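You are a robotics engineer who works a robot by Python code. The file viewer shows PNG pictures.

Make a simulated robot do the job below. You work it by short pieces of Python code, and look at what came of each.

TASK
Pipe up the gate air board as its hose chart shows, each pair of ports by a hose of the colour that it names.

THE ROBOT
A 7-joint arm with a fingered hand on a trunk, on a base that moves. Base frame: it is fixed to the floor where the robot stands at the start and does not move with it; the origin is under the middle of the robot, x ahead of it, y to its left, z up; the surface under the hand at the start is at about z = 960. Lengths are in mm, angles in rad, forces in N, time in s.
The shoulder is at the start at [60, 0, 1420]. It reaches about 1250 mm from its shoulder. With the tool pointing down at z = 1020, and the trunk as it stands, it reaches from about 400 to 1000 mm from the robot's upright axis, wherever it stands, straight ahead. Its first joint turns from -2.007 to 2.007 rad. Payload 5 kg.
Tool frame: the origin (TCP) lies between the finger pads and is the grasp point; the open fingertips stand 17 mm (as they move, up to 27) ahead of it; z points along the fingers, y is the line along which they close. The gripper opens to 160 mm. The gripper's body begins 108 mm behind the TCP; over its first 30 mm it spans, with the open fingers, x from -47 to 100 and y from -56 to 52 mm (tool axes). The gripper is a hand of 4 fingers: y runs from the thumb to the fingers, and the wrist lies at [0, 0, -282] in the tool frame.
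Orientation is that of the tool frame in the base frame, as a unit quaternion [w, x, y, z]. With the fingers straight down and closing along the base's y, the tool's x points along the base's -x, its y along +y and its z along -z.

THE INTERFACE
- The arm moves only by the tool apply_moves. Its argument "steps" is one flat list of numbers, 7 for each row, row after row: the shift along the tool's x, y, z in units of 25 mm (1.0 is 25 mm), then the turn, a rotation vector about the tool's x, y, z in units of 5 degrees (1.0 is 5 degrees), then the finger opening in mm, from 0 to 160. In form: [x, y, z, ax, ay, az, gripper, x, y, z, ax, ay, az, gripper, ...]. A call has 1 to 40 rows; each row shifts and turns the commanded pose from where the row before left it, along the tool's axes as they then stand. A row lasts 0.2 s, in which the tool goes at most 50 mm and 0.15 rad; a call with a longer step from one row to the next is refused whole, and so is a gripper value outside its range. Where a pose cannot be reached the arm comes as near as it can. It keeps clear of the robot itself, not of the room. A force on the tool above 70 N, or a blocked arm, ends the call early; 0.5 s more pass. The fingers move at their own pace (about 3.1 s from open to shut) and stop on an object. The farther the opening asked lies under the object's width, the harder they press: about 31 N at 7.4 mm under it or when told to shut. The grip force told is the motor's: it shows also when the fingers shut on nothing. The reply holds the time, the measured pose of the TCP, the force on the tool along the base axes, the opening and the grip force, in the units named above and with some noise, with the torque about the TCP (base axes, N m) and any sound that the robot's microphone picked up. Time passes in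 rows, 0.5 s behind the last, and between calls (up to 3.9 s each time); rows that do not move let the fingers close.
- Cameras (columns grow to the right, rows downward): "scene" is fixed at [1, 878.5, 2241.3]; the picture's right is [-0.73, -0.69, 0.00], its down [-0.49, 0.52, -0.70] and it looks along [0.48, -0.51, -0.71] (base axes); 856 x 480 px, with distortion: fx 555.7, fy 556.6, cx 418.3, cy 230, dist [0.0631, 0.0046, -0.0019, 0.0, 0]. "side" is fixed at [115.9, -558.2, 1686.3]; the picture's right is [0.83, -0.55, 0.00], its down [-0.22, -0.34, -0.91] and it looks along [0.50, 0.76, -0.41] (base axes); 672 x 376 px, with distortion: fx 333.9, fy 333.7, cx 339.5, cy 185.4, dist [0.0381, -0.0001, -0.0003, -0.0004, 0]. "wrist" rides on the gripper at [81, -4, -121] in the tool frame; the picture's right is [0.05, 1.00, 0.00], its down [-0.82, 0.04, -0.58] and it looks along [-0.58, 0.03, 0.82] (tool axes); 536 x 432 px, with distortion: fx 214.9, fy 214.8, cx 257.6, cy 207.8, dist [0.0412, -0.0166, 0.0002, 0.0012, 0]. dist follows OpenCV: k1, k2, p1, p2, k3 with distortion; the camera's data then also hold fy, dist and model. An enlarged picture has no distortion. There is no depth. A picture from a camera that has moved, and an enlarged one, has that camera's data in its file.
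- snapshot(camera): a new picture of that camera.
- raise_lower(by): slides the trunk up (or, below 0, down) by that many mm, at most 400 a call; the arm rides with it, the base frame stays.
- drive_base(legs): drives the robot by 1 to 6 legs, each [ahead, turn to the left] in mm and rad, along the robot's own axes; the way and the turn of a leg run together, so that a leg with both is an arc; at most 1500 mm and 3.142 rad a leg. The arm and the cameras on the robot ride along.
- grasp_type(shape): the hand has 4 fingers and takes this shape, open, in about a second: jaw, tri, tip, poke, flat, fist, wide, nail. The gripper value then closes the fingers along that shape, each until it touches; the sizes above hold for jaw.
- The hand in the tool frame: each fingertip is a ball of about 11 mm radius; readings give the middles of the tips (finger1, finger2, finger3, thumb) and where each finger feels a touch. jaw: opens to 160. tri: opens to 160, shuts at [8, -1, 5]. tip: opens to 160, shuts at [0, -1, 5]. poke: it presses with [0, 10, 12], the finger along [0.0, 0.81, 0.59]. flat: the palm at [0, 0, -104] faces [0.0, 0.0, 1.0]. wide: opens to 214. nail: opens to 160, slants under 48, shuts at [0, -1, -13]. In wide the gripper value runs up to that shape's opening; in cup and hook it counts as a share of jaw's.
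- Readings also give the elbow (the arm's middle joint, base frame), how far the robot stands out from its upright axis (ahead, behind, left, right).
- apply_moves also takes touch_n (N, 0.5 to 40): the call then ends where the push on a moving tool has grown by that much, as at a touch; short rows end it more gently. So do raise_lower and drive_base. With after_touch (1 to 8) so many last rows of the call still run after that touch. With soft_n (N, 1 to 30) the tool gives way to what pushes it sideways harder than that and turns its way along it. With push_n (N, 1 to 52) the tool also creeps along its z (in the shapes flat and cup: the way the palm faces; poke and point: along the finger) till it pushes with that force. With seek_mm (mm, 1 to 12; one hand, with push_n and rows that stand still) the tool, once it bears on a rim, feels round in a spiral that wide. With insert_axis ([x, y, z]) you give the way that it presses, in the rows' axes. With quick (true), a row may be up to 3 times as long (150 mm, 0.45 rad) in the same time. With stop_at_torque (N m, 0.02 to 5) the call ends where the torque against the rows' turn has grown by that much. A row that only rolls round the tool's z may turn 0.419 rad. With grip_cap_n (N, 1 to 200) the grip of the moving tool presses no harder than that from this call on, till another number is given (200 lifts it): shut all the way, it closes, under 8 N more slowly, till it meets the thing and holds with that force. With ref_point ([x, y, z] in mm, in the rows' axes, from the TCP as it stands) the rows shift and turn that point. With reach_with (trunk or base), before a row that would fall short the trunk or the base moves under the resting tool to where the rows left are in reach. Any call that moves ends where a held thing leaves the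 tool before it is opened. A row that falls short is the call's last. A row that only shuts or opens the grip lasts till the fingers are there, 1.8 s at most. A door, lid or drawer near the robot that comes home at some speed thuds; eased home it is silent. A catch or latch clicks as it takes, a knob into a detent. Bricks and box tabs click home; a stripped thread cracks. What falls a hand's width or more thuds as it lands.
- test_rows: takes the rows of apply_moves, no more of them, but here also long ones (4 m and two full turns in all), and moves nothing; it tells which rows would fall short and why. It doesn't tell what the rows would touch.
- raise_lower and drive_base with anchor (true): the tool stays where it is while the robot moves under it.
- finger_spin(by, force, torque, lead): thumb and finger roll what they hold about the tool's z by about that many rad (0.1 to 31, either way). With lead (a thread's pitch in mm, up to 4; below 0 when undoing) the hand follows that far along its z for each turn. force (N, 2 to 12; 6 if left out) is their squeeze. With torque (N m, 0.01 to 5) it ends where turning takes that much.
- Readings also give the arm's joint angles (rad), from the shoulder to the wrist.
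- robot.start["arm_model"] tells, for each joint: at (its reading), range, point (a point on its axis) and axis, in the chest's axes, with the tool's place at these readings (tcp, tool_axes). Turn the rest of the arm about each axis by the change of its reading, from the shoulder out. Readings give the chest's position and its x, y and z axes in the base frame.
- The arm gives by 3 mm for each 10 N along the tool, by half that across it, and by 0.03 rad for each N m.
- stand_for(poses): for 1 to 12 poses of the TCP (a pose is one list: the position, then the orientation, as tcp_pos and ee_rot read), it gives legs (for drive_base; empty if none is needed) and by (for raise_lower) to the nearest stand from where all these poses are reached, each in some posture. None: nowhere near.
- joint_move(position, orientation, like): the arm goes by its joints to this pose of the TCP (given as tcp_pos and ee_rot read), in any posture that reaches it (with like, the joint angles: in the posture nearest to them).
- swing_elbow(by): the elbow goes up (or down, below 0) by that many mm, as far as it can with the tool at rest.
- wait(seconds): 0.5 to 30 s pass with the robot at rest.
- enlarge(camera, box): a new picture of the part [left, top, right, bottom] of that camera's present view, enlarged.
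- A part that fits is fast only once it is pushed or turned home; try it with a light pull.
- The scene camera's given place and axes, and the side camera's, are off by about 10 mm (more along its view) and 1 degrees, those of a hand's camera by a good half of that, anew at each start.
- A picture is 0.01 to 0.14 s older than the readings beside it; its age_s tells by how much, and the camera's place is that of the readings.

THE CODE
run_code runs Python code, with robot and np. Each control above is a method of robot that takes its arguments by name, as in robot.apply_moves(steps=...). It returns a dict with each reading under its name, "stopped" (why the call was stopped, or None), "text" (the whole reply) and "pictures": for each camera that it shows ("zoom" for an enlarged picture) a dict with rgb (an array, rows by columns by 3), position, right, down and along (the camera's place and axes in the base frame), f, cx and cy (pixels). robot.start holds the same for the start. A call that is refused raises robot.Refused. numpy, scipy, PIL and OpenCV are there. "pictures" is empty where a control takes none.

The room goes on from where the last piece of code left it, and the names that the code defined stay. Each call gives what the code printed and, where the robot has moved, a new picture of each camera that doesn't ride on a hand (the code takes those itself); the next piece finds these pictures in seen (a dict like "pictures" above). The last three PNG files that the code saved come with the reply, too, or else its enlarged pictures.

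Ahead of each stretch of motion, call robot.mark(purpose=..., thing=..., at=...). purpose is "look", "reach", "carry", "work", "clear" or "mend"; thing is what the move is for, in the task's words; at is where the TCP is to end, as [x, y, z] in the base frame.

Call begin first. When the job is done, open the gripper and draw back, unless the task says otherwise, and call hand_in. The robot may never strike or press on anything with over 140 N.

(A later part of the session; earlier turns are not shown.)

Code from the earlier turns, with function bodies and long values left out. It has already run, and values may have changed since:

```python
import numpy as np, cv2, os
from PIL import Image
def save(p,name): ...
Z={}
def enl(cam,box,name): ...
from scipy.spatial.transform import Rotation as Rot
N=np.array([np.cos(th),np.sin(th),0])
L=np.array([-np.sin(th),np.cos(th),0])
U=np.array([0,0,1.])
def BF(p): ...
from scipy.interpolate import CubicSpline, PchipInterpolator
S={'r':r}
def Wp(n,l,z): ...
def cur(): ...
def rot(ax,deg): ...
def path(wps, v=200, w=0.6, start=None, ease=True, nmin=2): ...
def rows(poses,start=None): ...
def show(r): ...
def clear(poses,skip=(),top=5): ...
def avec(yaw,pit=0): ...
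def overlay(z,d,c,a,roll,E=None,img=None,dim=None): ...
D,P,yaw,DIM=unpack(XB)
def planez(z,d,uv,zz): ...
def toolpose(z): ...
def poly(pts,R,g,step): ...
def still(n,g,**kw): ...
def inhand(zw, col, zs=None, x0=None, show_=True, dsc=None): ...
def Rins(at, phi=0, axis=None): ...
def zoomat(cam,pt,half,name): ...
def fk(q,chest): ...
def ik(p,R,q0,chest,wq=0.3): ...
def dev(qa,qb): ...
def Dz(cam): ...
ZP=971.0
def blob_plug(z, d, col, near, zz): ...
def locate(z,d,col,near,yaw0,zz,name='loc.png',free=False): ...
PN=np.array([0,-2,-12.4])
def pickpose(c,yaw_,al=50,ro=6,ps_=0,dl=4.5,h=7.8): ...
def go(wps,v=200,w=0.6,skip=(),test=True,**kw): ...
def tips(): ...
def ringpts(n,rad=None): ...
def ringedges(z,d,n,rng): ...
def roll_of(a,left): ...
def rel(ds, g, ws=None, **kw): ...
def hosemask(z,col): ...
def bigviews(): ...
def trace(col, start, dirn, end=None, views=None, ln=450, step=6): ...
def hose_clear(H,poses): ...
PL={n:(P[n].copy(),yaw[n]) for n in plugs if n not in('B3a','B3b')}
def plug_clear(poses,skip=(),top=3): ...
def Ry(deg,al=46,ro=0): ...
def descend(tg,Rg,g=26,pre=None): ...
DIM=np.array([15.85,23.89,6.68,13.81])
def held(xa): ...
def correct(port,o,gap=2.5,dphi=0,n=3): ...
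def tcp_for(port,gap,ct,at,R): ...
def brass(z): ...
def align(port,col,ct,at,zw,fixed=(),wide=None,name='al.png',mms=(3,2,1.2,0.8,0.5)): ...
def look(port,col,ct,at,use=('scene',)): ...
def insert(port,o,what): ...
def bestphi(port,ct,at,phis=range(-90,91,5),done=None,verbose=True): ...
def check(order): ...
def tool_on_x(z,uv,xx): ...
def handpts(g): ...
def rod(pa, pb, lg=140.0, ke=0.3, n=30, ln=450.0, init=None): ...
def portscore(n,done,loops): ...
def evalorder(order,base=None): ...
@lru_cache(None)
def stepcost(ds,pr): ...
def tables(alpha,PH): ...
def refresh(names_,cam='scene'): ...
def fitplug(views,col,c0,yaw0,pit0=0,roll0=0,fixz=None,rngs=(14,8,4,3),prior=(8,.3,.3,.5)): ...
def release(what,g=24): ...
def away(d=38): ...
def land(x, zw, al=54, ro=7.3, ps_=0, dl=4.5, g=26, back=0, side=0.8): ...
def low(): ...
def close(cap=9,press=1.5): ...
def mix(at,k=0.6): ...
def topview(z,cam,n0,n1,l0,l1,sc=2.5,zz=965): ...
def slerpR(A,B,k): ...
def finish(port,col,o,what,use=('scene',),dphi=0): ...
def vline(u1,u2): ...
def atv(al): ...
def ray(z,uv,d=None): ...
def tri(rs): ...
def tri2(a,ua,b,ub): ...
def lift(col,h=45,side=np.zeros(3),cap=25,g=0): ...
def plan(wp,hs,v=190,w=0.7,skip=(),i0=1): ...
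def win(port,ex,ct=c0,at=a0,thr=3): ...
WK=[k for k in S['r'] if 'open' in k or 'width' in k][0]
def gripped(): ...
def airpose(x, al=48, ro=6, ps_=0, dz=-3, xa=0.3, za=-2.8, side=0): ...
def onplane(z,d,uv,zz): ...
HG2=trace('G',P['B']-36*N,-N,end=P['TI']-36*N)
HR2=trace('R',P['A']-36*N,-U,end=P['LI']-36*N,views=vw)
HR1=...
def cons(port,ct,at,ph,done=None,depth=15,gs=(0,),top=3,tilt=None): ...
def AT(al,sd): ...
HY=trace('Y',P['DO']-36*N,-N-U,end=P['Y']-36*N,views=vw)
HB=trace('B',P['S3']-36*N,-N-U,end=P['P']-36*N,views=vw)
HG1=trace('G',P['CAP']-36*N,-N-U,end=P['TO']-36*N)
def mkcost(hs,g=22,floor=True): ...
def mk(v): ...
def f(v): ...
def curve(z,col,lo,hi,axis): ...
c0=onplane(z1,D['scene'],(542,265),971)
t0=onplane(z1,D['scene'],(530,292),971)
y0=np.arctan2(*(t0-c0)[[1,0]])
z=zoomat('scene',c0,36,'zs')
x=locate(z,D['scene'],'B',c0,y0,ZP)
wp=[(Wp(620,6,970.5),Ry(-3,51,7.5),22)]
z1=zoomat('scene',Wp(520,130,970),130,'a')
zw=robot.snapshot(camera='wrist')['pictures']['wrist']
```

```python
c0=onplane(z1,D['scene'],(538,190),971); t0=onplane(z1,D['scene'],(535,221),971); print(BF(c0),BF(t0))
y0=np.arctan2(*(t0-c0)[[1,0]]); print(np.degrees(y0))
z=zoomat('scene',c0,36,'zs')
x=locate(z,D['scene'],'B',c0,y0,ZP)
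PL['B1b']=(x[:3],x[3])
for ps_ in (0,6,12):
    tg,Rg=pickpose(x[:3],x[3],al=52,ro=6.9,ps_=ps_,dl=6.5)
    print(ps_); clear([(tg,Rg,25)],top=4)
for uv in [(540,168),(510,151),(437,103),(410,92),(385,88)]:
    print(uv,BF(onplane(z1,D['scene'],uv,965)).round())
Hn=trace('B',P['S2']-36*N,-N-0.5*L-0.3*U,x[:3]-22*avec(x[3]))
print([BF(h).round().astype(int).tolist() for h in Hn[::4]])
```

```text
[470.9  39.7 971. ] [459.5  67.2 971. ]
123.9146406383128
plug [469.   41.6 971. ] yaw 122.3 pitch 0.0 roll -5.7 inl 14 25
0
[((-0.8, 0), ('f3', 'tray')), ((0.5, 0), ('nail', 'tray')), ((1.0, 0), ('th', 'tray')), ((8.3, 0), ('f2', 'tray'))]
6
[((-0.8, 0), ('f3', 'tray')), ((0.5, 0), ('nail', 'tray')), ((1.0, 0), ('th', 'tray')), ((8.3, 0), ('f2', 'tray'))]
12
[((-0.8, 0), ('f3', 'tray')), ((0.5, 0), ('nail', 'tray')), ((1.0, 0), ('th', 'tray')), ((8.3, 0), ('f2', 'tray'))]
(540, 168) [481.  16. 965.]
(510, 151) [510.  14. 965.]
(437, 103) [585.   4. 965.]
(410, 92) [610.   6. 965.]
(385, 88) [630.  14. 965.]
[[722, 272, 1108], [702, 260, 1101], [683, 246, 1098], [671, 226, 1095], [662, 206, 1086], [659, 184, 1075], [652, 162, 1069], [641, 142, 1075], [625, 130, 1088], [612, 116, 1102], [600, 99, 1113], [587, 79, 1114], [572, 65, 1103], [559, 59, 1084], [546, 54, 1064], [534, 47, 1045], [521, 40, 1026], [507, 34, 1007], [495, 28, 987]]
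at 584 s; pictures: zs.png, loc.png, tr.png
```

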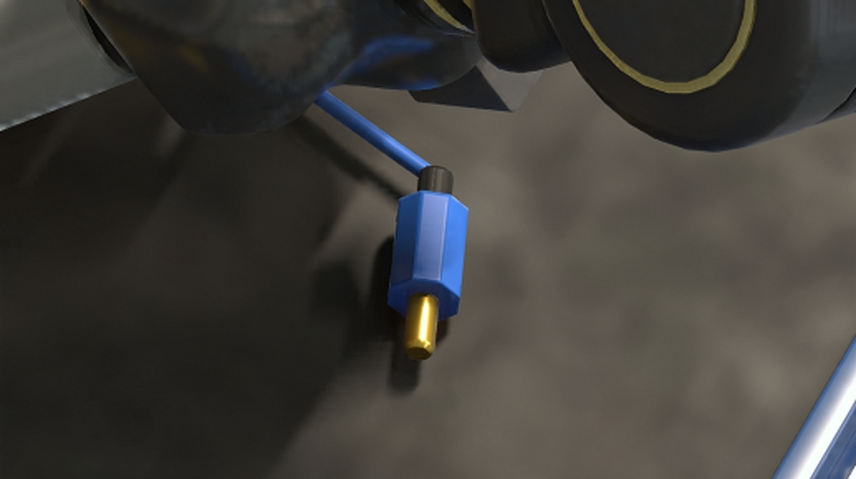

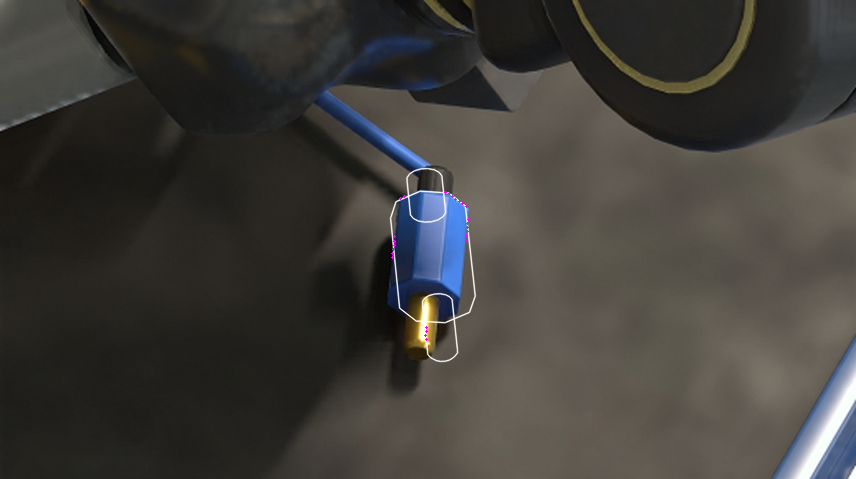

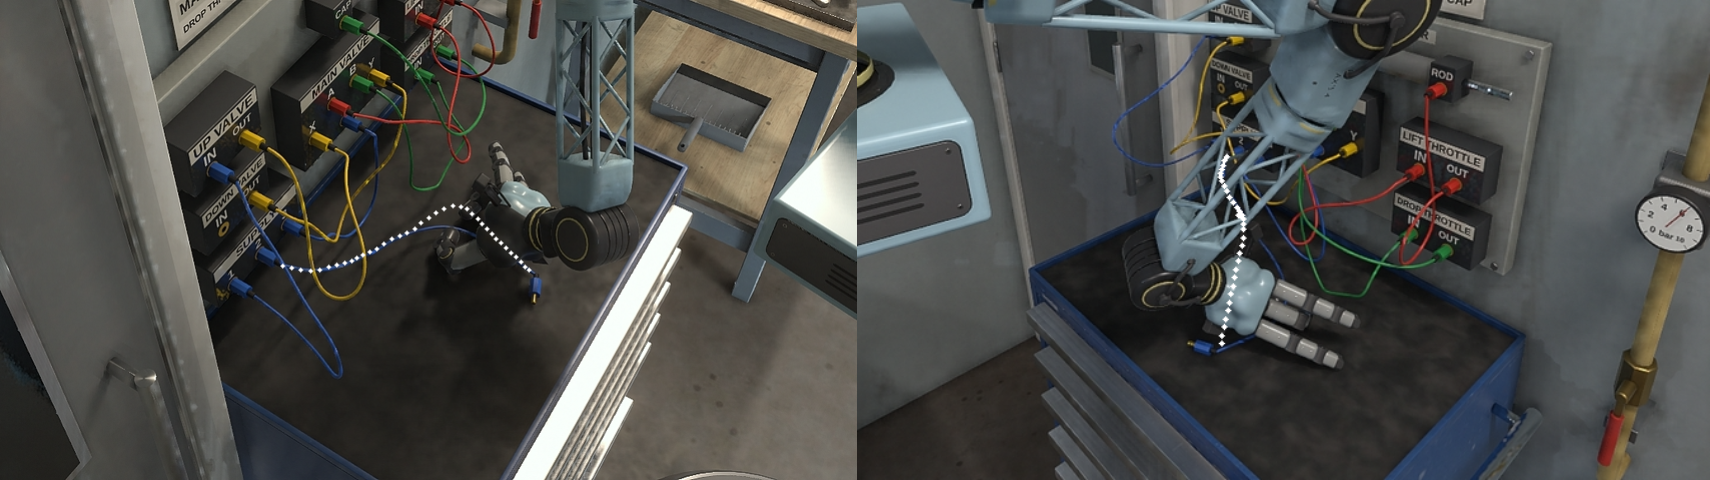

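```python
zb=zoomat('side',c0,28,'zb')
zs=Z['zs']
for y_ in (105,115):
    x,Es,inf=fitplug([(zs,D['scene']),(zb,D['side'])],'B',c0,np.radians(y_),rngs=(14,10,6,3,3))
    print(BF(x[:3]),np.degrees(x[3:]).round(1),inf)
Image.fromarray(overlay(zs,D['scene'],x[:3],avec(x[3],x[4]),x[5],Es[0])).save('loc.png')
Image.fromarray(overlay(zb,D['side'],x[:3],avec(x[3],x[4]),x[5],Es[1])).save('loc2.png')
```

```text
[470.   41.4 971.8] [111.8  -0.2  -0.9] {'n': 163}
[470.   41.4 971.8] [111.8  -0.2  -0.9] {'n': 163}
at 584 s; pictures: zb.png, loc.png, loc2.png
```

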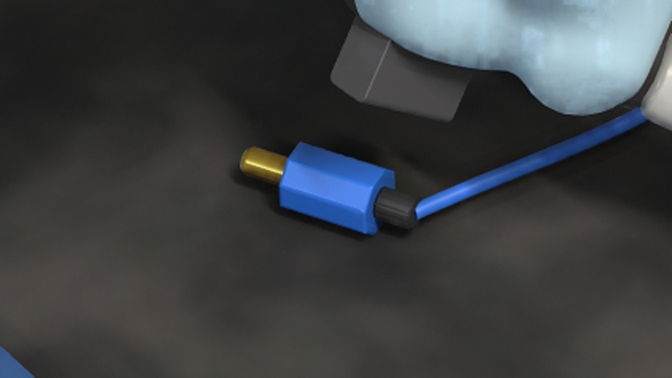

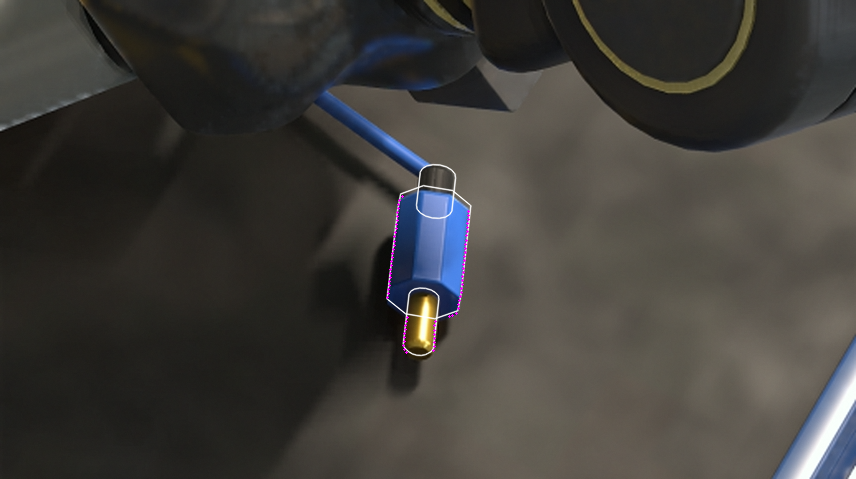

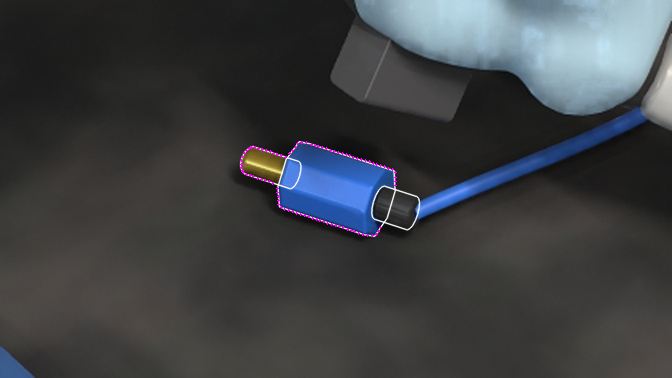

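```python
PL['B1b']=(x[:3],x[3])
pts=np.array([Wp(722,272,1108),Wp(690,230,1070),Wp(670,160,1025),Wp(660,80,990),Wp(632,18,976),Wp(585,4,967),Wp(510,14,965),Wp(474,20,968)])
tt=np.r_[0,np.cumsum(np.linalg.norm(np.diff(pts,axis=0),axis=1))]; print(tt[-1])
HB1=PchipInterpolator(tt,pts)(np.linspace(0,tt[-1],76))
wp=[(Wp(596,12,992),Ry(2,51,7.5),24),(Wp(520,26,1018),Ry(42,51,7),25)]
ps=plan(wp,dict(HB1=HB1,HG2=HG2,HR2=HR2,HY=HY),v=150,w=0.7)
robot.mark(purpose='reach',thing='free plug of the blue hose from SUPPLY 2',at=pickpose(x[:3],x[3],al=52,ro=6.9,ps_=8,dl=6.5)[0].round().tolist())
r=go(wp,v=150,w=0.7)
z1=zoomat('scene',Wp(520,110,970),130,'a')
z2=zoomat('side',Wp(500,40,970),70,'b')
```

```text
470.1566664623947
rows 9
HB1 [((16, 0, 55), 'nail'), ((21, 0, 55), 'f2')]
HG2 [((42, 0, 58), 'f1'), ((45, 0, 46), 'f2')]
HR2 [((38, 0, 42), 'cam'), ((47, 7, 37), 'f1')]
HY [((121, 0, 58), 'cam'), ((149, 0, 49), 'th')]
[((35.1, 7), ('th', 'B1b')), ((42.0, 0), ('palm', 'B1b')), ((43.8, 7), ('nail', 'B1b'))]
[((20.4, 0), ('nail', 'tray')), ((20.5, 0), ('th', 'tray')), ((21.0, 0), ('f3', 'tray'))]
every row is in reach
[((7.9, 0), ('nail', 'tray')), ((8.0, 0), ('th', 'tray')), ((8.8, 0), ('f3', 'tray'))]
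t 585.8 stop None tcpBF [ 520.2   26.1 1017.1] F [-0.1  0.7 -0.3] w 23.8 gf 0.1 q [ 0.13  1.51  0.01  2.18 -0.73 -1.27  0.94]
   fingertips: [[30.4, 124.8, -15.0], [-0.7, 22.8, -11.9], [-30.5, 124.3, -14.8], [0.4, -25.7, -12.9]]
   joints allow a turn about the tool's z of: [3.316, -2.967]
   err [ 0.2  0.1 -0.9] [ 0.1  -0.24 -0.08]
at 586 s; pictures: scene, side, a.png, b.png
```

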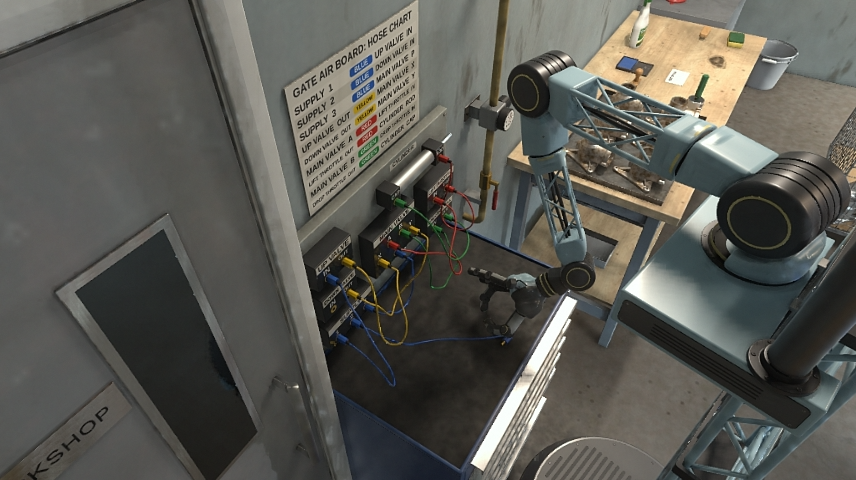

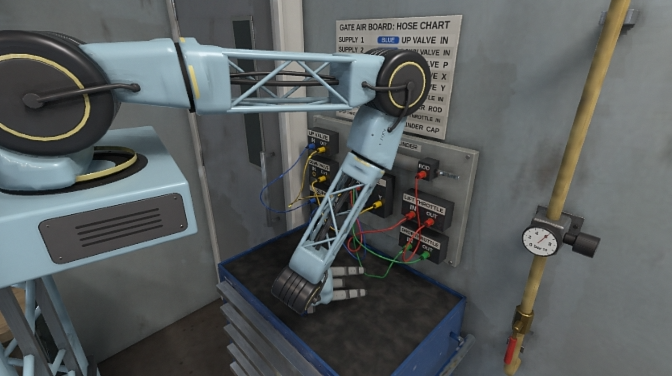

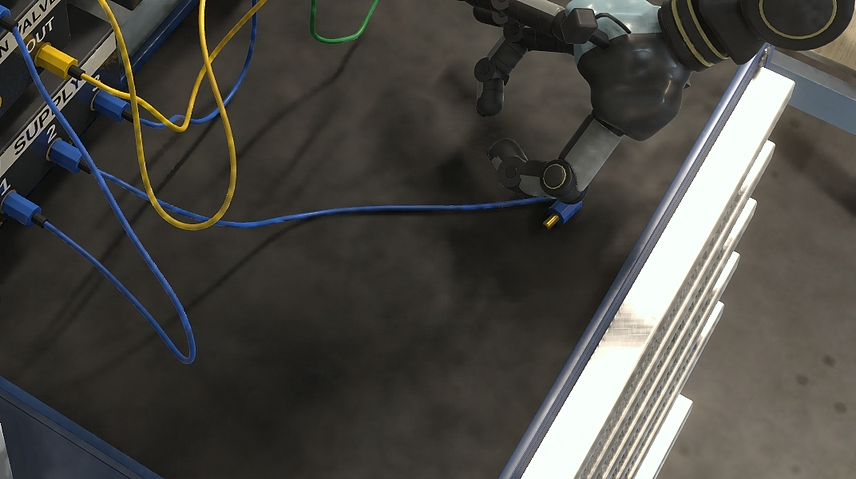

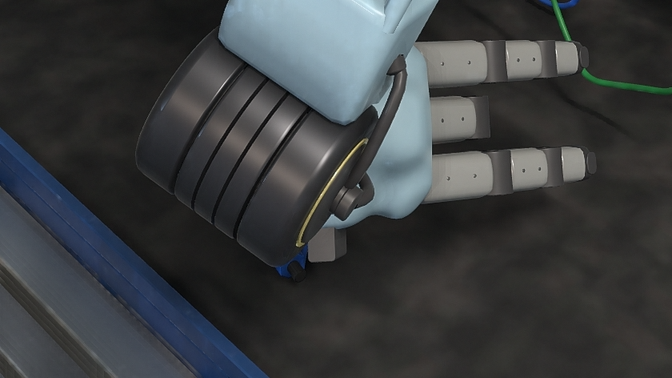

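```python
c0=onplane(z1,D['scene'],(566,208),971); t0=onplane(z1,D['scene'],(545,226),971); print(BF(c0),BF(t0))
y0=np.arctan2(*(t0-c0)[[1,0]]); print(np.degrees(y0))
for uv in [(550,200),(500,206),(440,208),(380,208),(330,212),(280,220),(240,225)]:
    print(uv,BF(onplane(z1,D['scene'],uv,966)).round())
z=zoomat('scene',c0,36,'zs')
zw=robot.snapshot(camera='wrist')['pictures']['wrist']; save(zw,'c.png')
x=locate(z,D['scene'],'B',c0,y0,ZP)
```

```text
[442.1  23.3 971. ] [448.7  47.8 971. ]
86.18551936448108
(550, 200) [458.  20. 966.]
(500, 206) [489.  47. 966.]
(440, 208) [530.  75. 966.]
(380, 208) [571. 101. 966.]
(330, 212) [603. 126. 966.]
(280, 220) [633. 155. 966.]
(240, 225) [658. 176. 966.]
plug [442.9  23.2 971. ] yaw 78.3 pitch -0.1 roll 0.2 inl 78 78
at 586 s; pictures: zs.png, c.png, loc.png
```

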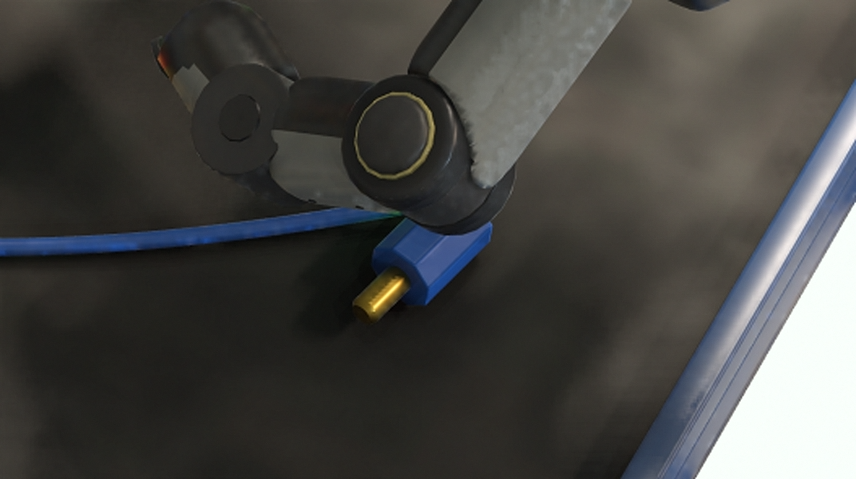

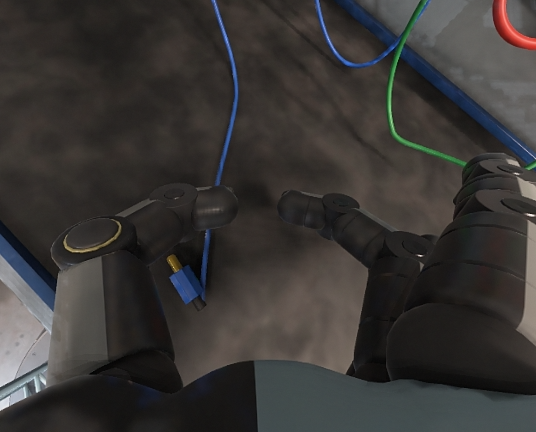

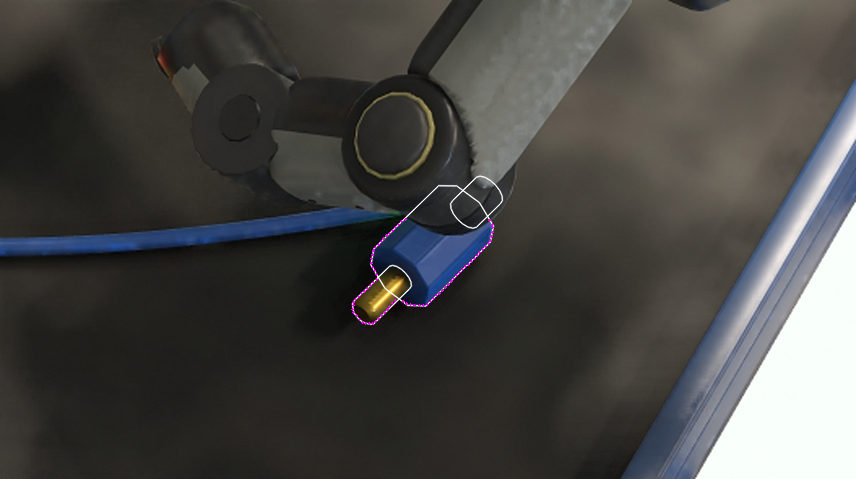

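```python
zw=enl('wrist',[140,225,260,325],'zw')
xw=locate(zw,D['wrist'],'B',x[:3],x[3],970.5)
for ps_ in (0,8,16):
  for ro in (6.9,):
    tg,Rg=pickpose(x[:3],x[3],al=52,ro=ro,ps_=ps_,dl=6.5)
    print(ps_); clear([(tg,Rg,25)],top=4)
print(DIM,PN)
```

```text
plug [445.7  22.  970.5] yaw 78.7 pitch -0.3 roll 0.2 inl 108 118
0
[((-7.9, 0), ('th', 'rimF')), ((-0.8, 0), ('f3', 'tray')), ((0.5, 0), ('nail', 'tray')), ((1.0, 0), ('th', 'tray'))]
8
[((-7.5, 0), ('th', 'rimF')), ((-0.8, 0), ('f3', 'tray')), ((0.5, 0), ('nail', 'tray')), ((1.0, 0), ('th', 'tray'))]
16
[((-6.1, 0), ('th', 'rimF')), ((-0.8, 0), ('f3', 'tray')), ((0.5, 0), ('nail', 'tray')), ((1.0, 0), ('th', 'tray'))]
[15.85 23.89  6.68 13.81] [  0.   -2.  -12.4]
at 586 s; pictures: zw.png, loc.png
```

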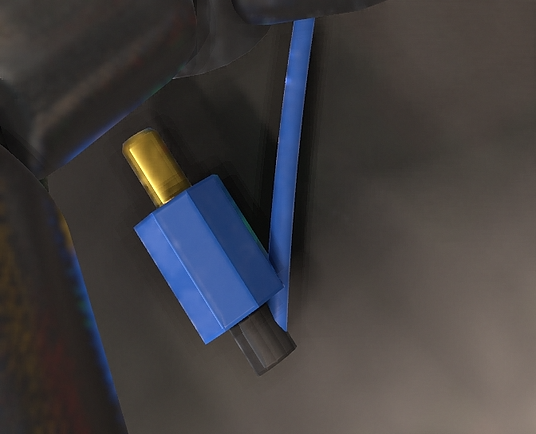

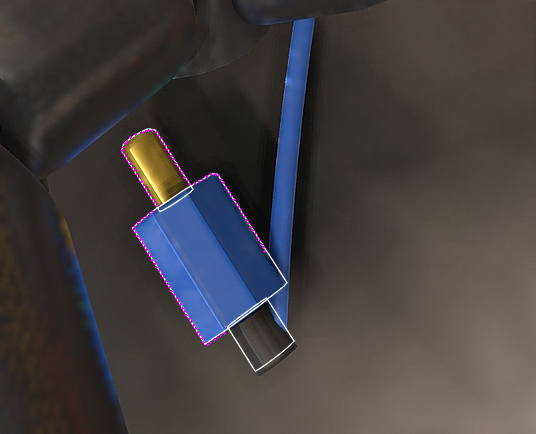

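```python
PL['B1b']=(x[:3],x[3]); xs=x.copy()
for al,ro in ((25,2.5),(30,3.2),(35,4),(40,4.8),(45,5.6)):
    tg,Rg=pickpose(x[:3],x[3],al=al,ro=ro,ps_=0,dl=-7); tg=tg+3*np.cross(U,avec(x[3]))
    print(al,ro,BF(tg)); clear([(tg,Rg,22)],top=4)
    print(robot.test_rows(steps=rows(path([(tg+22*U,Rg,22),(tg,Rg,22)])))['text'].split('\n')[0][:200])
for n_,l_,yw in [(456,-4,132),(460,-8,136),(460,-8,142)]:
    c=Wp(n_,l_,971)
    t1,R1=pickpose(x[:3],x[3],al=35,ro=4,dl=-7); t2,R2=pickpose(c,np.radians(yw),al=35,ro=4,dl=-7); t3,R3=pickpose(c,np.radians(yw),al=51,ro=6.9,ps_=8,dl=6.5)
    print(n_,l_,yw); ps=plan([(t1+22*U,R1,22),(t1,R1,22),(t2,R2,22),(t3,R3,22)],dict(HG1=HG1,HG2=HG2,HR1=HR1,HR2=HR2),skip=('B1b',))
```

```text
25 2.5 [444.9  35.3 964.7]
[((0.9, 0), ('th', 'rimF')), ((1.0, 0), ('f3', 'tray')), ((1.4, 0), ('nail', 'tray')), ((4.8, 0), ('th', 'tray'))]
every row is in reach
30 3.2 [445.2  36.2 965.2]
[((-0.4, 0), ('th', 'rimF')), ((0.2, 0), ('f3', 'tray')), ((1.1, 0), ('nail', 'tray')), ((4.5, 0), ('th', 'tray'))]
every row is in reach
35 4 [445.5  37.1 965.8]
[((-1.9, 0), ('th', 'rimF')), ((-0.4, 0), ('f3', 'tray')), ((0.8, 0), ('nail', 'tray')), ((4.1, 0), ('th', 'tray'))]
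every row is in reach
40 4.8 [445.7  37.9 966.5]
[((-3.5, 0), ('th', 'rimF')), ((-0.8, 0), ('f3', 'tray')), ((0.7, 0), ('nail', 'tray')), ((3.7, 0), ('th', 'tray'))]
every row is in reach
45 5.6 [446.   38.7 967.3]
[((-5.0, 0), ('th', 'rimF')), ((-1.1, 0), ('f3', 'tray')), ((0.6, 0), ('nail', 'tray')), ((2.7, 0), ('th', 'tray'))]
every row is in reach
456 -4 132
rows 17
HG1 [((35, 12, 48), 'wr'), ((112, 0, 49), 'f1')]
HG2 [((59, 0, 46), 'f1'), ((70, 2, 47), 'f3')]
HR1 [((32, 14, 20), 'wr'), ((125, 15, 25), 'palm')]
HR2 [((44, 0, 37), 'f1'), ((65, 12, 37), 'palm')]
[((100.9, 15), ('wr', 'TO')), ((107.6, 13), ('wr', 'LO')), ((112.6, 12), ('wr', 'LI'))]
[((-0.5, 15), ('f3', 'tray')), ((-0.1, 5), ('th', 'rimF')), ((0.3, 13), ('nail', 'tray'))]
every row is in reach
460 -8 136
rows 18
HG1 [((23, 13, 49), 'wr'), ((107, 16, 47), 'palm')]
HG2 [((59, 0, 46), 'f1'), ((68, 16, 45), 'f3')]
HR1 [((16, 15, 20), 'wr'), ((119, 16, 25), 'palm')]
HR2 [((44, 0, 37), 'f1'), ((56, 13, 67), 'wr')]
[((84.1, 16), ('wr', 'TO')), ((93.7, 14), ('wr', 'LO')), ((99.5, 13), ('wr', 'LI'))]
[((-0.5, 16), ('f3', 'tray')), ((-0.1, 5), ('th', 'rimF')), ((0.3, 14), ('nail', 'tray'))]
every row is in reach
460 -8 142
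rows 19
HG1 [((7, 14, 49), 'wr'), ((103, 17, 47), 'palm')]
HG2 [((59, 0, 46), 'f1'), ((60, 17, 55), 'palm')]
HR1 [((-5, 17, 21), 'wr'), ((119, 17, 25), 'palm')]
HR2 [((41, 14, 66), 'wr'), ((44, 0, 37), 'f1')]
[((65.6, 17), ('wr', 'TO')), ((78.6, 16), ('wr', 'LO')), ((79.7, 17), ('wr', 'TI'))]
[((-0.5, 17), ('f3', 'tray')), ((-0.2, 5), ('th', 'rimF')), ((0.3, 15), ('nail', 'tray'))]
every row is in reach
at 586 s; pictures: scene, side
```

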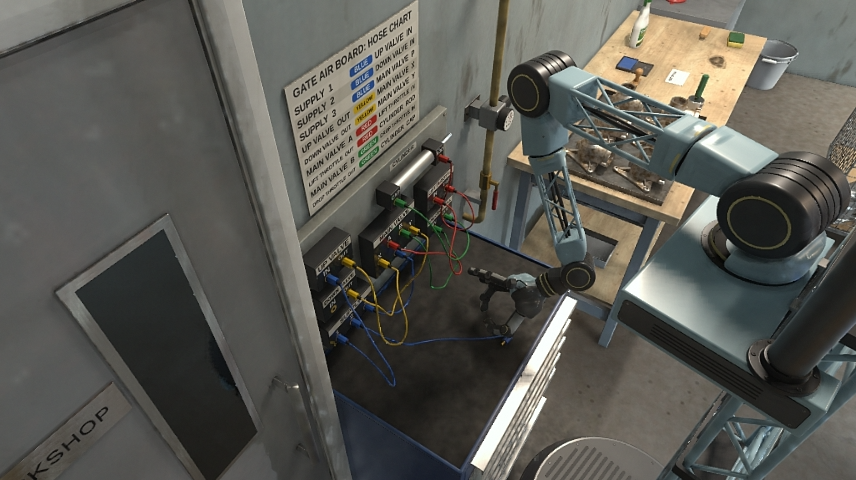

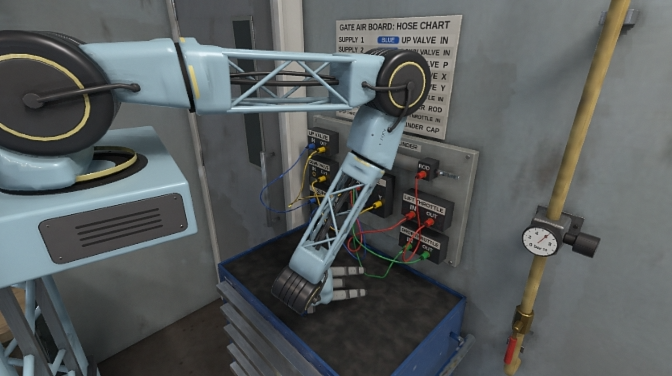

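```python
xm=xs.copy(); xm[:3]=0.5*(xs[:3]+xw[:3])
tg,Rg=pickpose(xm[:3],xm[3],al=28,ro=3.2,ps_=0,dl=-8); tg=tg+3*np.cross(U,avec(xm[3]))
robot.mark(purpose='reach',thing='free plug of the blue hose from SUPPLY 2, by its front half',at=tg.round().tolist())
wp=[(tg+24*U,Rg,21)]
ps=plan(wp,dict(HG2=HG2,HR2=HR2),v=150,w=0.7,skip=('B1b',))
r=go(wp,v=150,w=0.7)
zw=enl('wrist',[170,125,360,275],'zw'); x=locate(zw,D['wrist'],'B',xm[:3],xm[3],970.5)
z=zoomat('scene',xm[:3],50,'zs')
```

```text
rows 8
HG2 [((48, 1, 46), 'f1'), ((64, 2, 48), 'f3')]
HR2 [((44, 0, 37), 'f1'), ((91, 0, 38), 'f2')]
[((134.6, 0), ('f1', 'TI')), ((161.6, 0), ('f3', 'TI')), ((169.4, 0), ('f1', 'TO'))]
[((19.2, 6), ('th', 'rimF')), ((25.1, 6), ('f3', 'tray')), ((25.2, 6), ('nail', 'tray'))]
every row is in reach
[((19.2, 7), ('th', 'rimF')), ((25.1, 7), ('f3', 'tray')), ((25.2, 7), ('nail', 'tray'))]
t 588.0 stop None tcpBF [446.2  36.9 989.4] F [ 0.8  0.8 -0.4] w 20.5 gf 0.1 q [-0.15  1.37 -0.14  2.19 -0.94 -0.8   0.92]
   fingertips: [[29.9, 119.8, -10.8], [0.0, 20.1, -11.8], [-29.7, 124.4, -14.7], [0.0, -23.4, -14.4]]
   joints allow a turn about the tool's z of: [4.712, -3.142]
   err [-0.6  0.7  0.4] [0.18 0.11 0.07]
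plug [444.4  22.9 970.5] yaw 78.7 pitch -0.0 roll 2.8 inl 71 76
at 588 s; pictures: scene, side, zw.png, loc.png, zs.png
```

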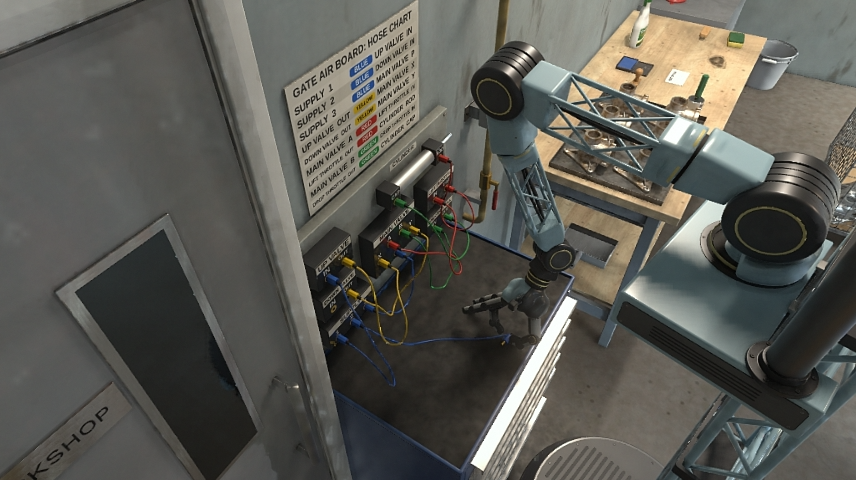

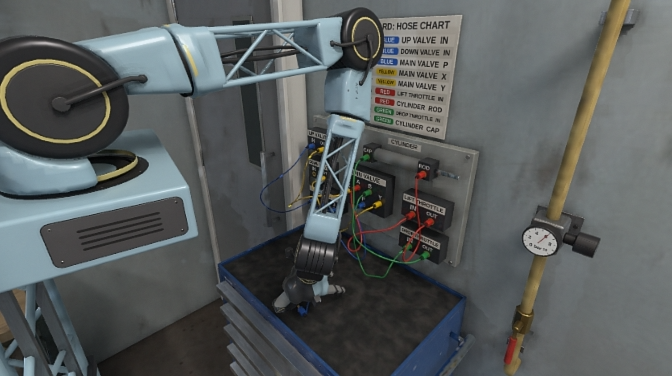

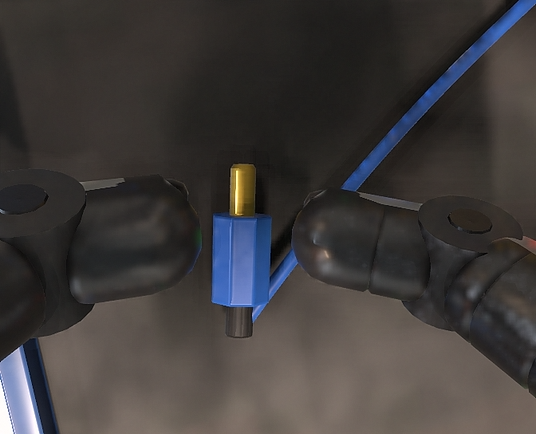

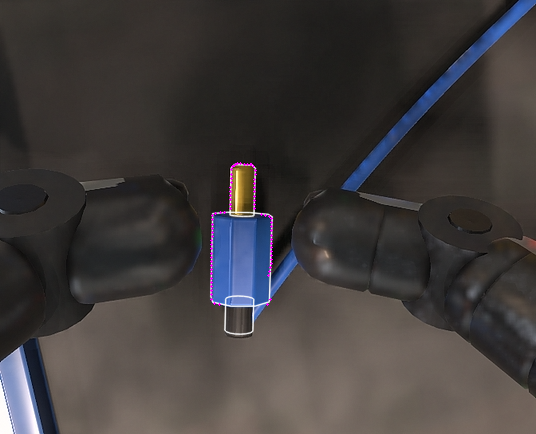

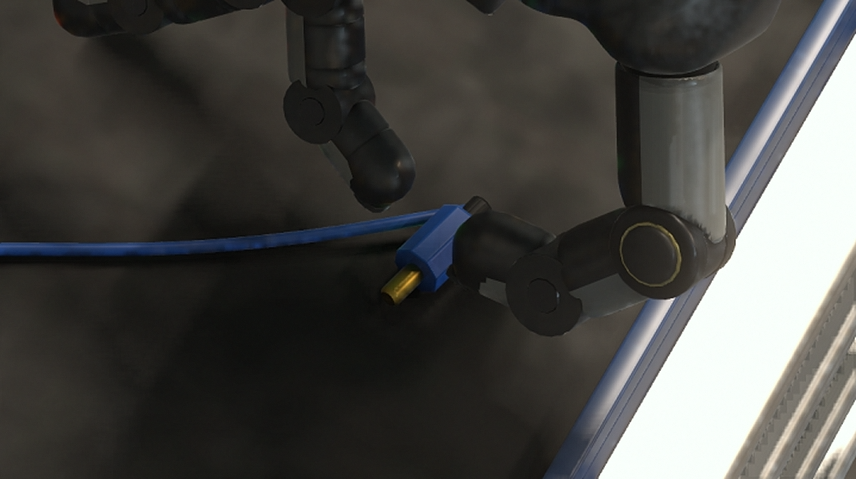

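```python
r=land(x,zw,al=28,ro=3.2,ps_=0,dl=-7.5,side=2.5,g=21)
print(low())
zw=enl('wrist',[170,125,360,275],'zw')
z=zoomat('scene',xm[:3],50,'zs')
```

```text
shift [ 1.7 -0.7  0. ] h 25.3 turn 0.0
t 590.5 stop stopped in row 9: the force on the tool changed by as much as was asked; the commanded pose now lies on the row's line, as far along as the tool got tcpBF [448.8  34.6 963.3] F [ 0.3 -0.3  0.7] w 21.4 gf 0.0 q [-0.14  1.42 -0.13  2.14 -0.92 -0.79  0.92]
   fingertips: [[30.3, 125.5, -15.7], [0.1, 21.6, -11.5], [-29.7, 124.4, -14.7], [0.0, -23.4, -14.4]]
   touch: [-, -, [-34.2, 124.8, -6.7], -]
   joints allow a turn about the tool's z of: [4.712, -2.967]
   stopped in row 9: the force on the tool changed by as much as was asked; the commanded pose now lies on the row's line, as far along as the tool got
tips [[573.8, 28.5, 998.6], [468.2, 25.2, 974.7], [563.7, -23.0, 969.6], [423.8, 32.9, 974.6]]
974.6917849569588
at 590 s; pictures: scene, side, zw.png, zs.png
```

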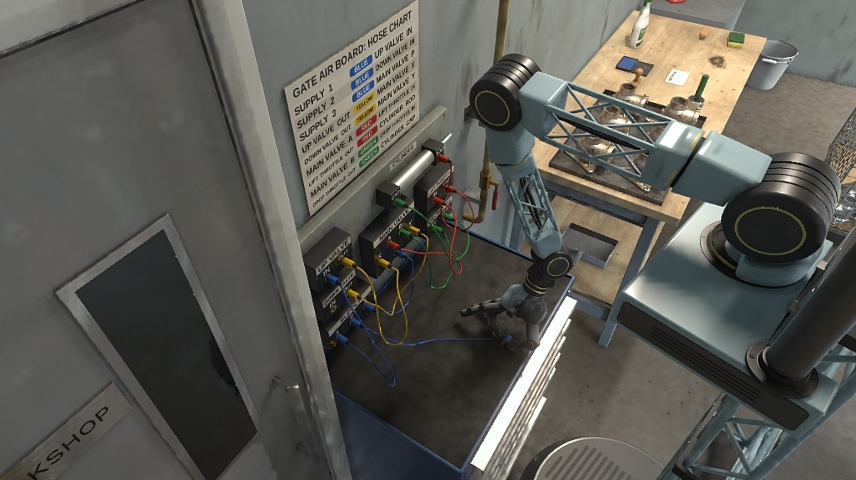

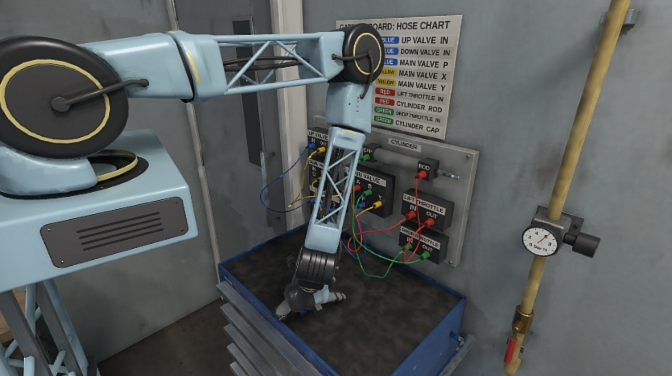

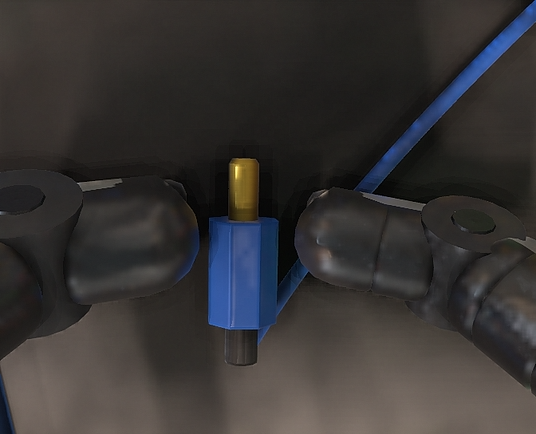

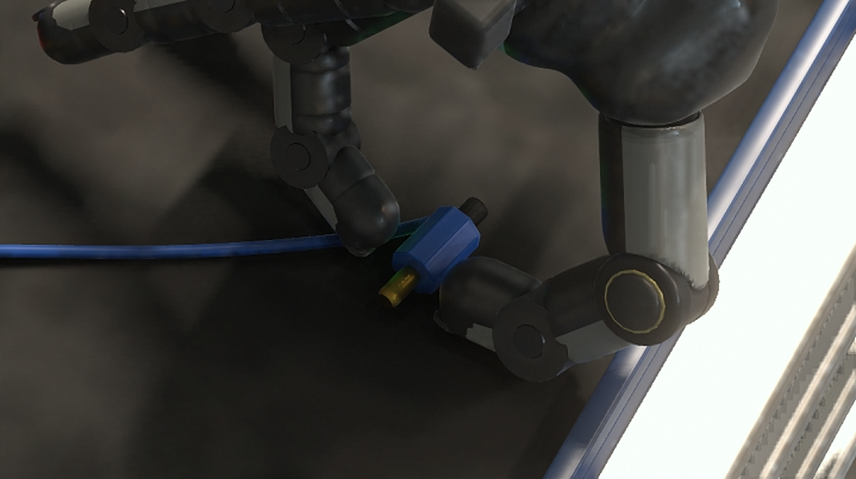

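```python
r=close(cap=8,press=0.3); print(gripped(),S['r'][WK])
zw=enl('wrist',[200,150,320,260],'zw')
xg=locate(zw,D['wrist'],'B',x[:3],x[3],970.5,free=True)
```

```text
t 592.3 stop None tcpBF [450.   35.  963.1] F [ 1.4 -0.7  5. ] w 10.3 gf 6.2 q [-0.15  1.42 -0.13  2.14 -0.91 -0.8   0.9 ]
   mean force: [1.59, -0.22, 4.36]
   fingertips: [[29.9, 104.6, -0.6], [0.5, 13.3, -12.4], [-29.5, 120.7, -11.8], [0.5, -17.7, -14.7]]
   touch: [-, [-1.2, 6.8, -8.1], [-33.4, 119.6, -3.2], [-2.7, -7.9, -11.8]]
   joints allow a turn about the tool's z of: [4.712, -2.967]
tips [[556.5, 40.2, 984.4], [461.2, 27.3, 975.2], [562.0, -19.8, 967.9], [430.5, 32.4, 975.1]]
True 10.3
plug [445.7  25.2 970.4] yaw 75.2 pitch 0.8 roll 5.7 inl 79 86
at 592 s; pictures: scene, side, zw.png, loc.png
```

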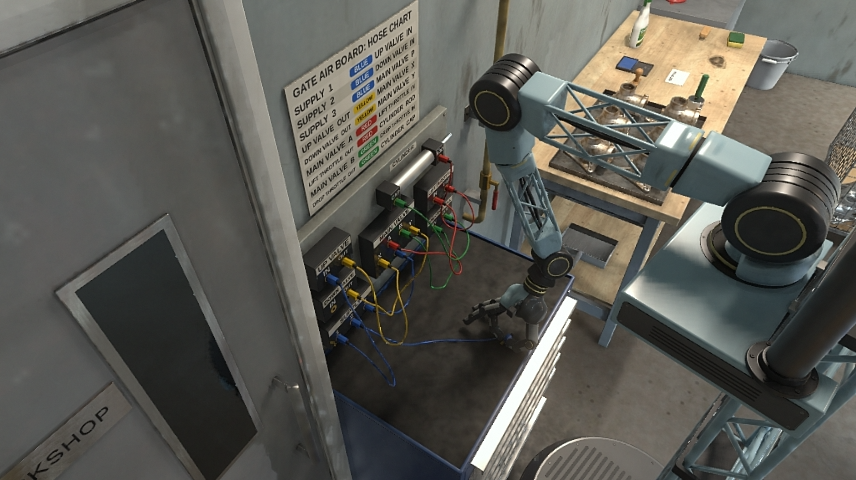

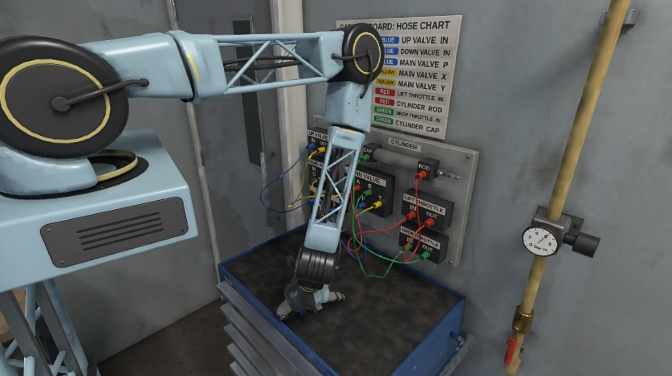

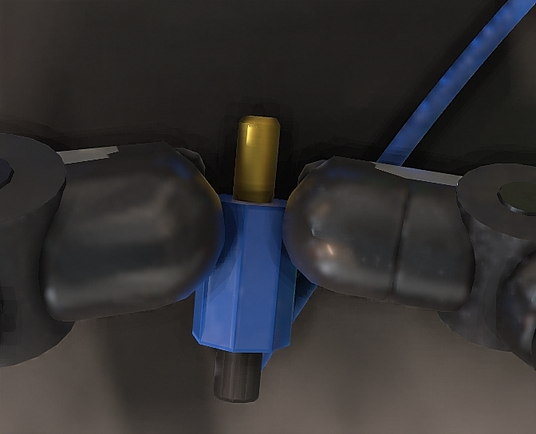

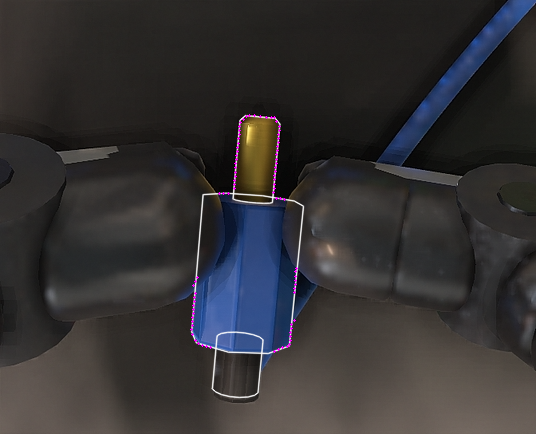

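```python
pp,RR=toolpose(zw); p,R=cur()
Q=rot(U,132-np.degrees(xg[3])); cT=Wp(457,-5,xg[2])
pT=cT+Q@(pp-xg[:3]); pT[2]=p[2]+2.0; RT=Q@R
print(BF(pT))
wp=[(p+16*U+0.08*(pT-p),slerpR(R,RT,0.1),0),(0.4*p+0.6*pT+23*U,slerpR(R,RT,0.65),0),(pT+14*U,RT,0),(pT,RT,0)]
ps=plan(wp,dict(HG1=HG1,HG2=HG2,HR1=HR1,HR2=HR2),v=70,w=0.6,skip=('B1b',))
robot.mark(purpose='mend',thing='turn the blue plug square to its hose, to grip it by its rear',at=pT.round().tolist())
r=go(wp,v=70,w=0.6); tips()
zw=enl('wrist',[170,125,360,275],'zw')
xg2=locate(zw,D['wrist'],'B',cT,np.radians(132),970.5,free=True)
z=zoomat('scene',cT,70,'zs')
```

```text
[449.2   3.9 965.1]
rows 12
HG1 [((33, 9, 41), 'wr'), ((101, 7, 45), 'palm')]
HG2 [((93, 3, 45), 'f3'), ((100, 10, 46), 'palm')]
HR1 [((84, 10, 17), 'wr'), ((144, 7, 23), 'palm')]
HR2 [((56, 8, 38), 'palm'), ((78, 8, 40), 'f3')]
[((127.4, 9), ('wr', 'LI')), ((139.7, 9), ('wr', 'LO')), ((174.0, 8), ('palm', 'TI'))]
[((-17.0, 10), ('f3', 'tray')), ((1.6, 10), ('nail', 'tray')), ((4.8, 10), ('th', 'tray'))]
every row is in reach
[((-17.0, 11), ('f3', 'tray')), ((1.6, 11), ('nail', 'tray')), ((4.8, 11), ('th', 'tray'))]
t 595.2 stop None tcpBF [446.9   4.1 971.1] F [-8.2 -2.6 19.2] w 7.7 gf 8.1 q [-0.26  1.4  -0.26  1.92 -1.76 -0.68  0.85]
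   fingertips: [[29.5, 95.5, 4.2], [0.5, 13.3, -12.4], [-30.4, 99.8, 1.9], [0.1, -17.8, -14.4]]
   touch: [-, [-2.2, 6.1, -4.3], [-35.4, 103.6, 9.1], [-1.9, -7.6, -6.6]]
   joints allow a turn about the tool's z of: [2.094, -4.712]
   err [-2.3  0.2  6. ] [ 2.85 -1.56  0.23]
tips [[492.4, 90.5, 992.9], [459.1, 8.8, 983.8], [536.2, 58.0, 967.6], [438.2, -14.3, 981.6]]
plug [454.2  -4.8 974.4] yaw 134.0 pitch 2.4 roll 2.4 inl 68 70
at 595 s; pictures: scene, side, zw.png, loc.png, zs.png
```

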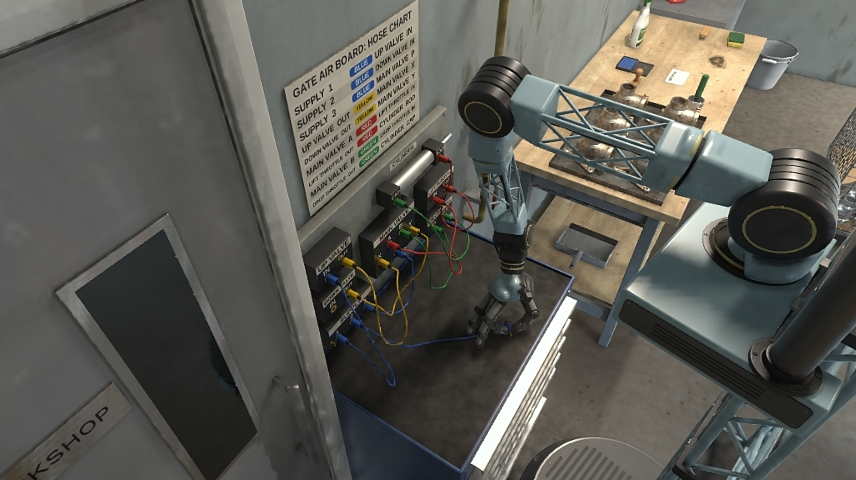

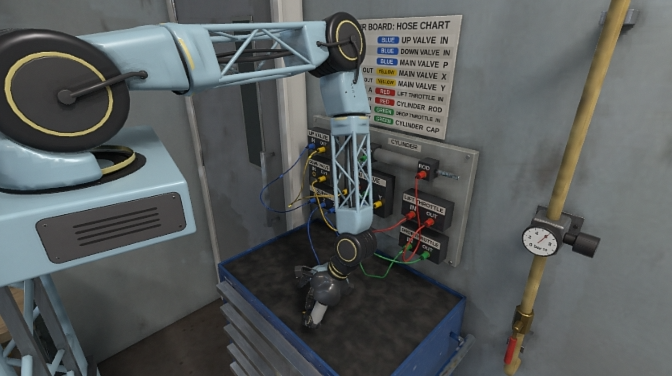

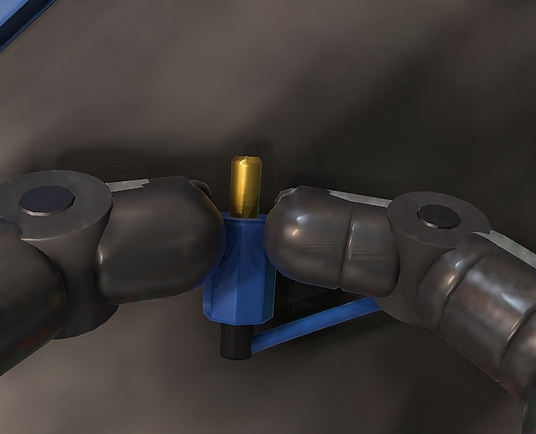

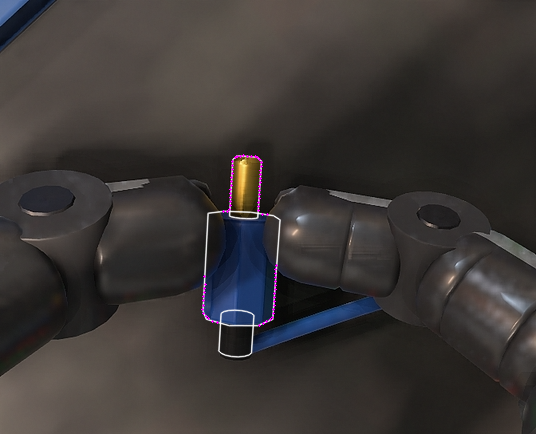

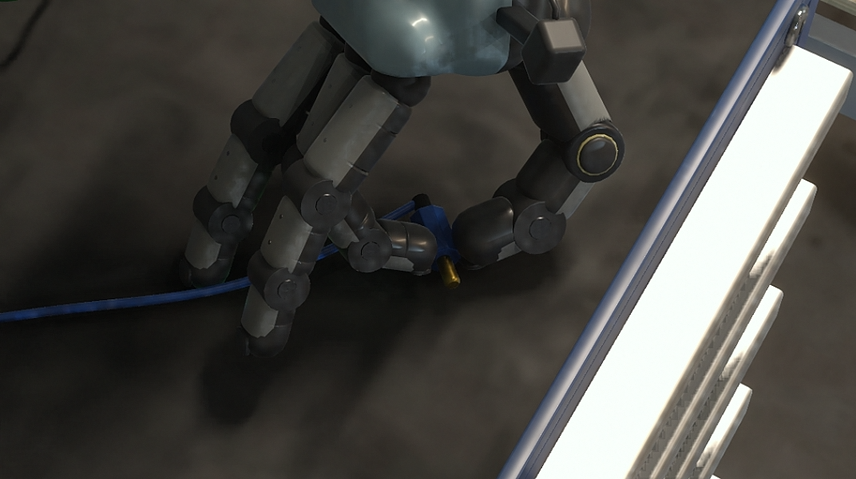

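```python
cE=Wp(456,-5,970.5); yE=np.radians(133.5)
tg,Rg=pickpose(cE,yE,al=51,ro=6.9,ps_=7,dl=6.5); tg=tg+1.5*np.cross(U,avec(yE))
robot.mark(purpose='reach',thing='rear of the blue plug',at=tg.round().tolist())
S['g']=26
ps=[(pT,RT,26)]+path([(tg+9*U,Rg,26)],v=60,w=0.6,start=(pT,RT))
clear(ps[1:],top=3)
st=rows(ps,start=(pT,RT)); print(len(ps),robot.test_rows(steps=st)['text'].split('\n')[0])
r=robot.apply_moves(steps=st); S['r']=r; show(r); print('err',BF(cur()[0]-ps[-1][0]),np.degrees(Rot.from_matrix(cur()[1]@Rg.T).as_rotvec()).round(2)); tips()
zw=enl('wrist',[170,125,360,275],'zw')
x=locate(zw,D['wrist'],'B',cE,yE,970.5)
z=zoomat('scene',cT,70,'zs')
```

```text
[((1.7, 0), ('nail', 'tray')), ((3.5, 0), ('f3', 'tray')), ((4.9, 0), ('th', 'tray'))]
7 every row is in reach
t 597.7 stop None tcpBF [455.   -1.9 977.5] F [-0.2 -0.2 -0.4] w 26.0 gf 0.1 q [-0.15  1.55 -0.31  1.65 -2.05 -1.15  1.18]
   fingertips: [[29.5, 125.3, -15.3], [0.4, 22.5, -12.5], [-30.2, 117.8, -9.1], [-0.3, -25.8, -13.6]]
   joints allow a turn about the tool's z of: [1.92, -4.712]
err [-1.  -0.7  0.2] [ 0.49  0.73 -0.56]
tips [[549.2, 73.7, 1024.7], [478.0, 2.8, 988.1], [566.7, 46.9, 973.4], [439.9, -26.3, 982.6]]
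plug [453.6  -6.2 970.6] yaw 134.2 pitch -0.2 roll -1.2 inl 90 90
at 598 s; pictures: scene, side, zw.png, loc.png, zs.png
```

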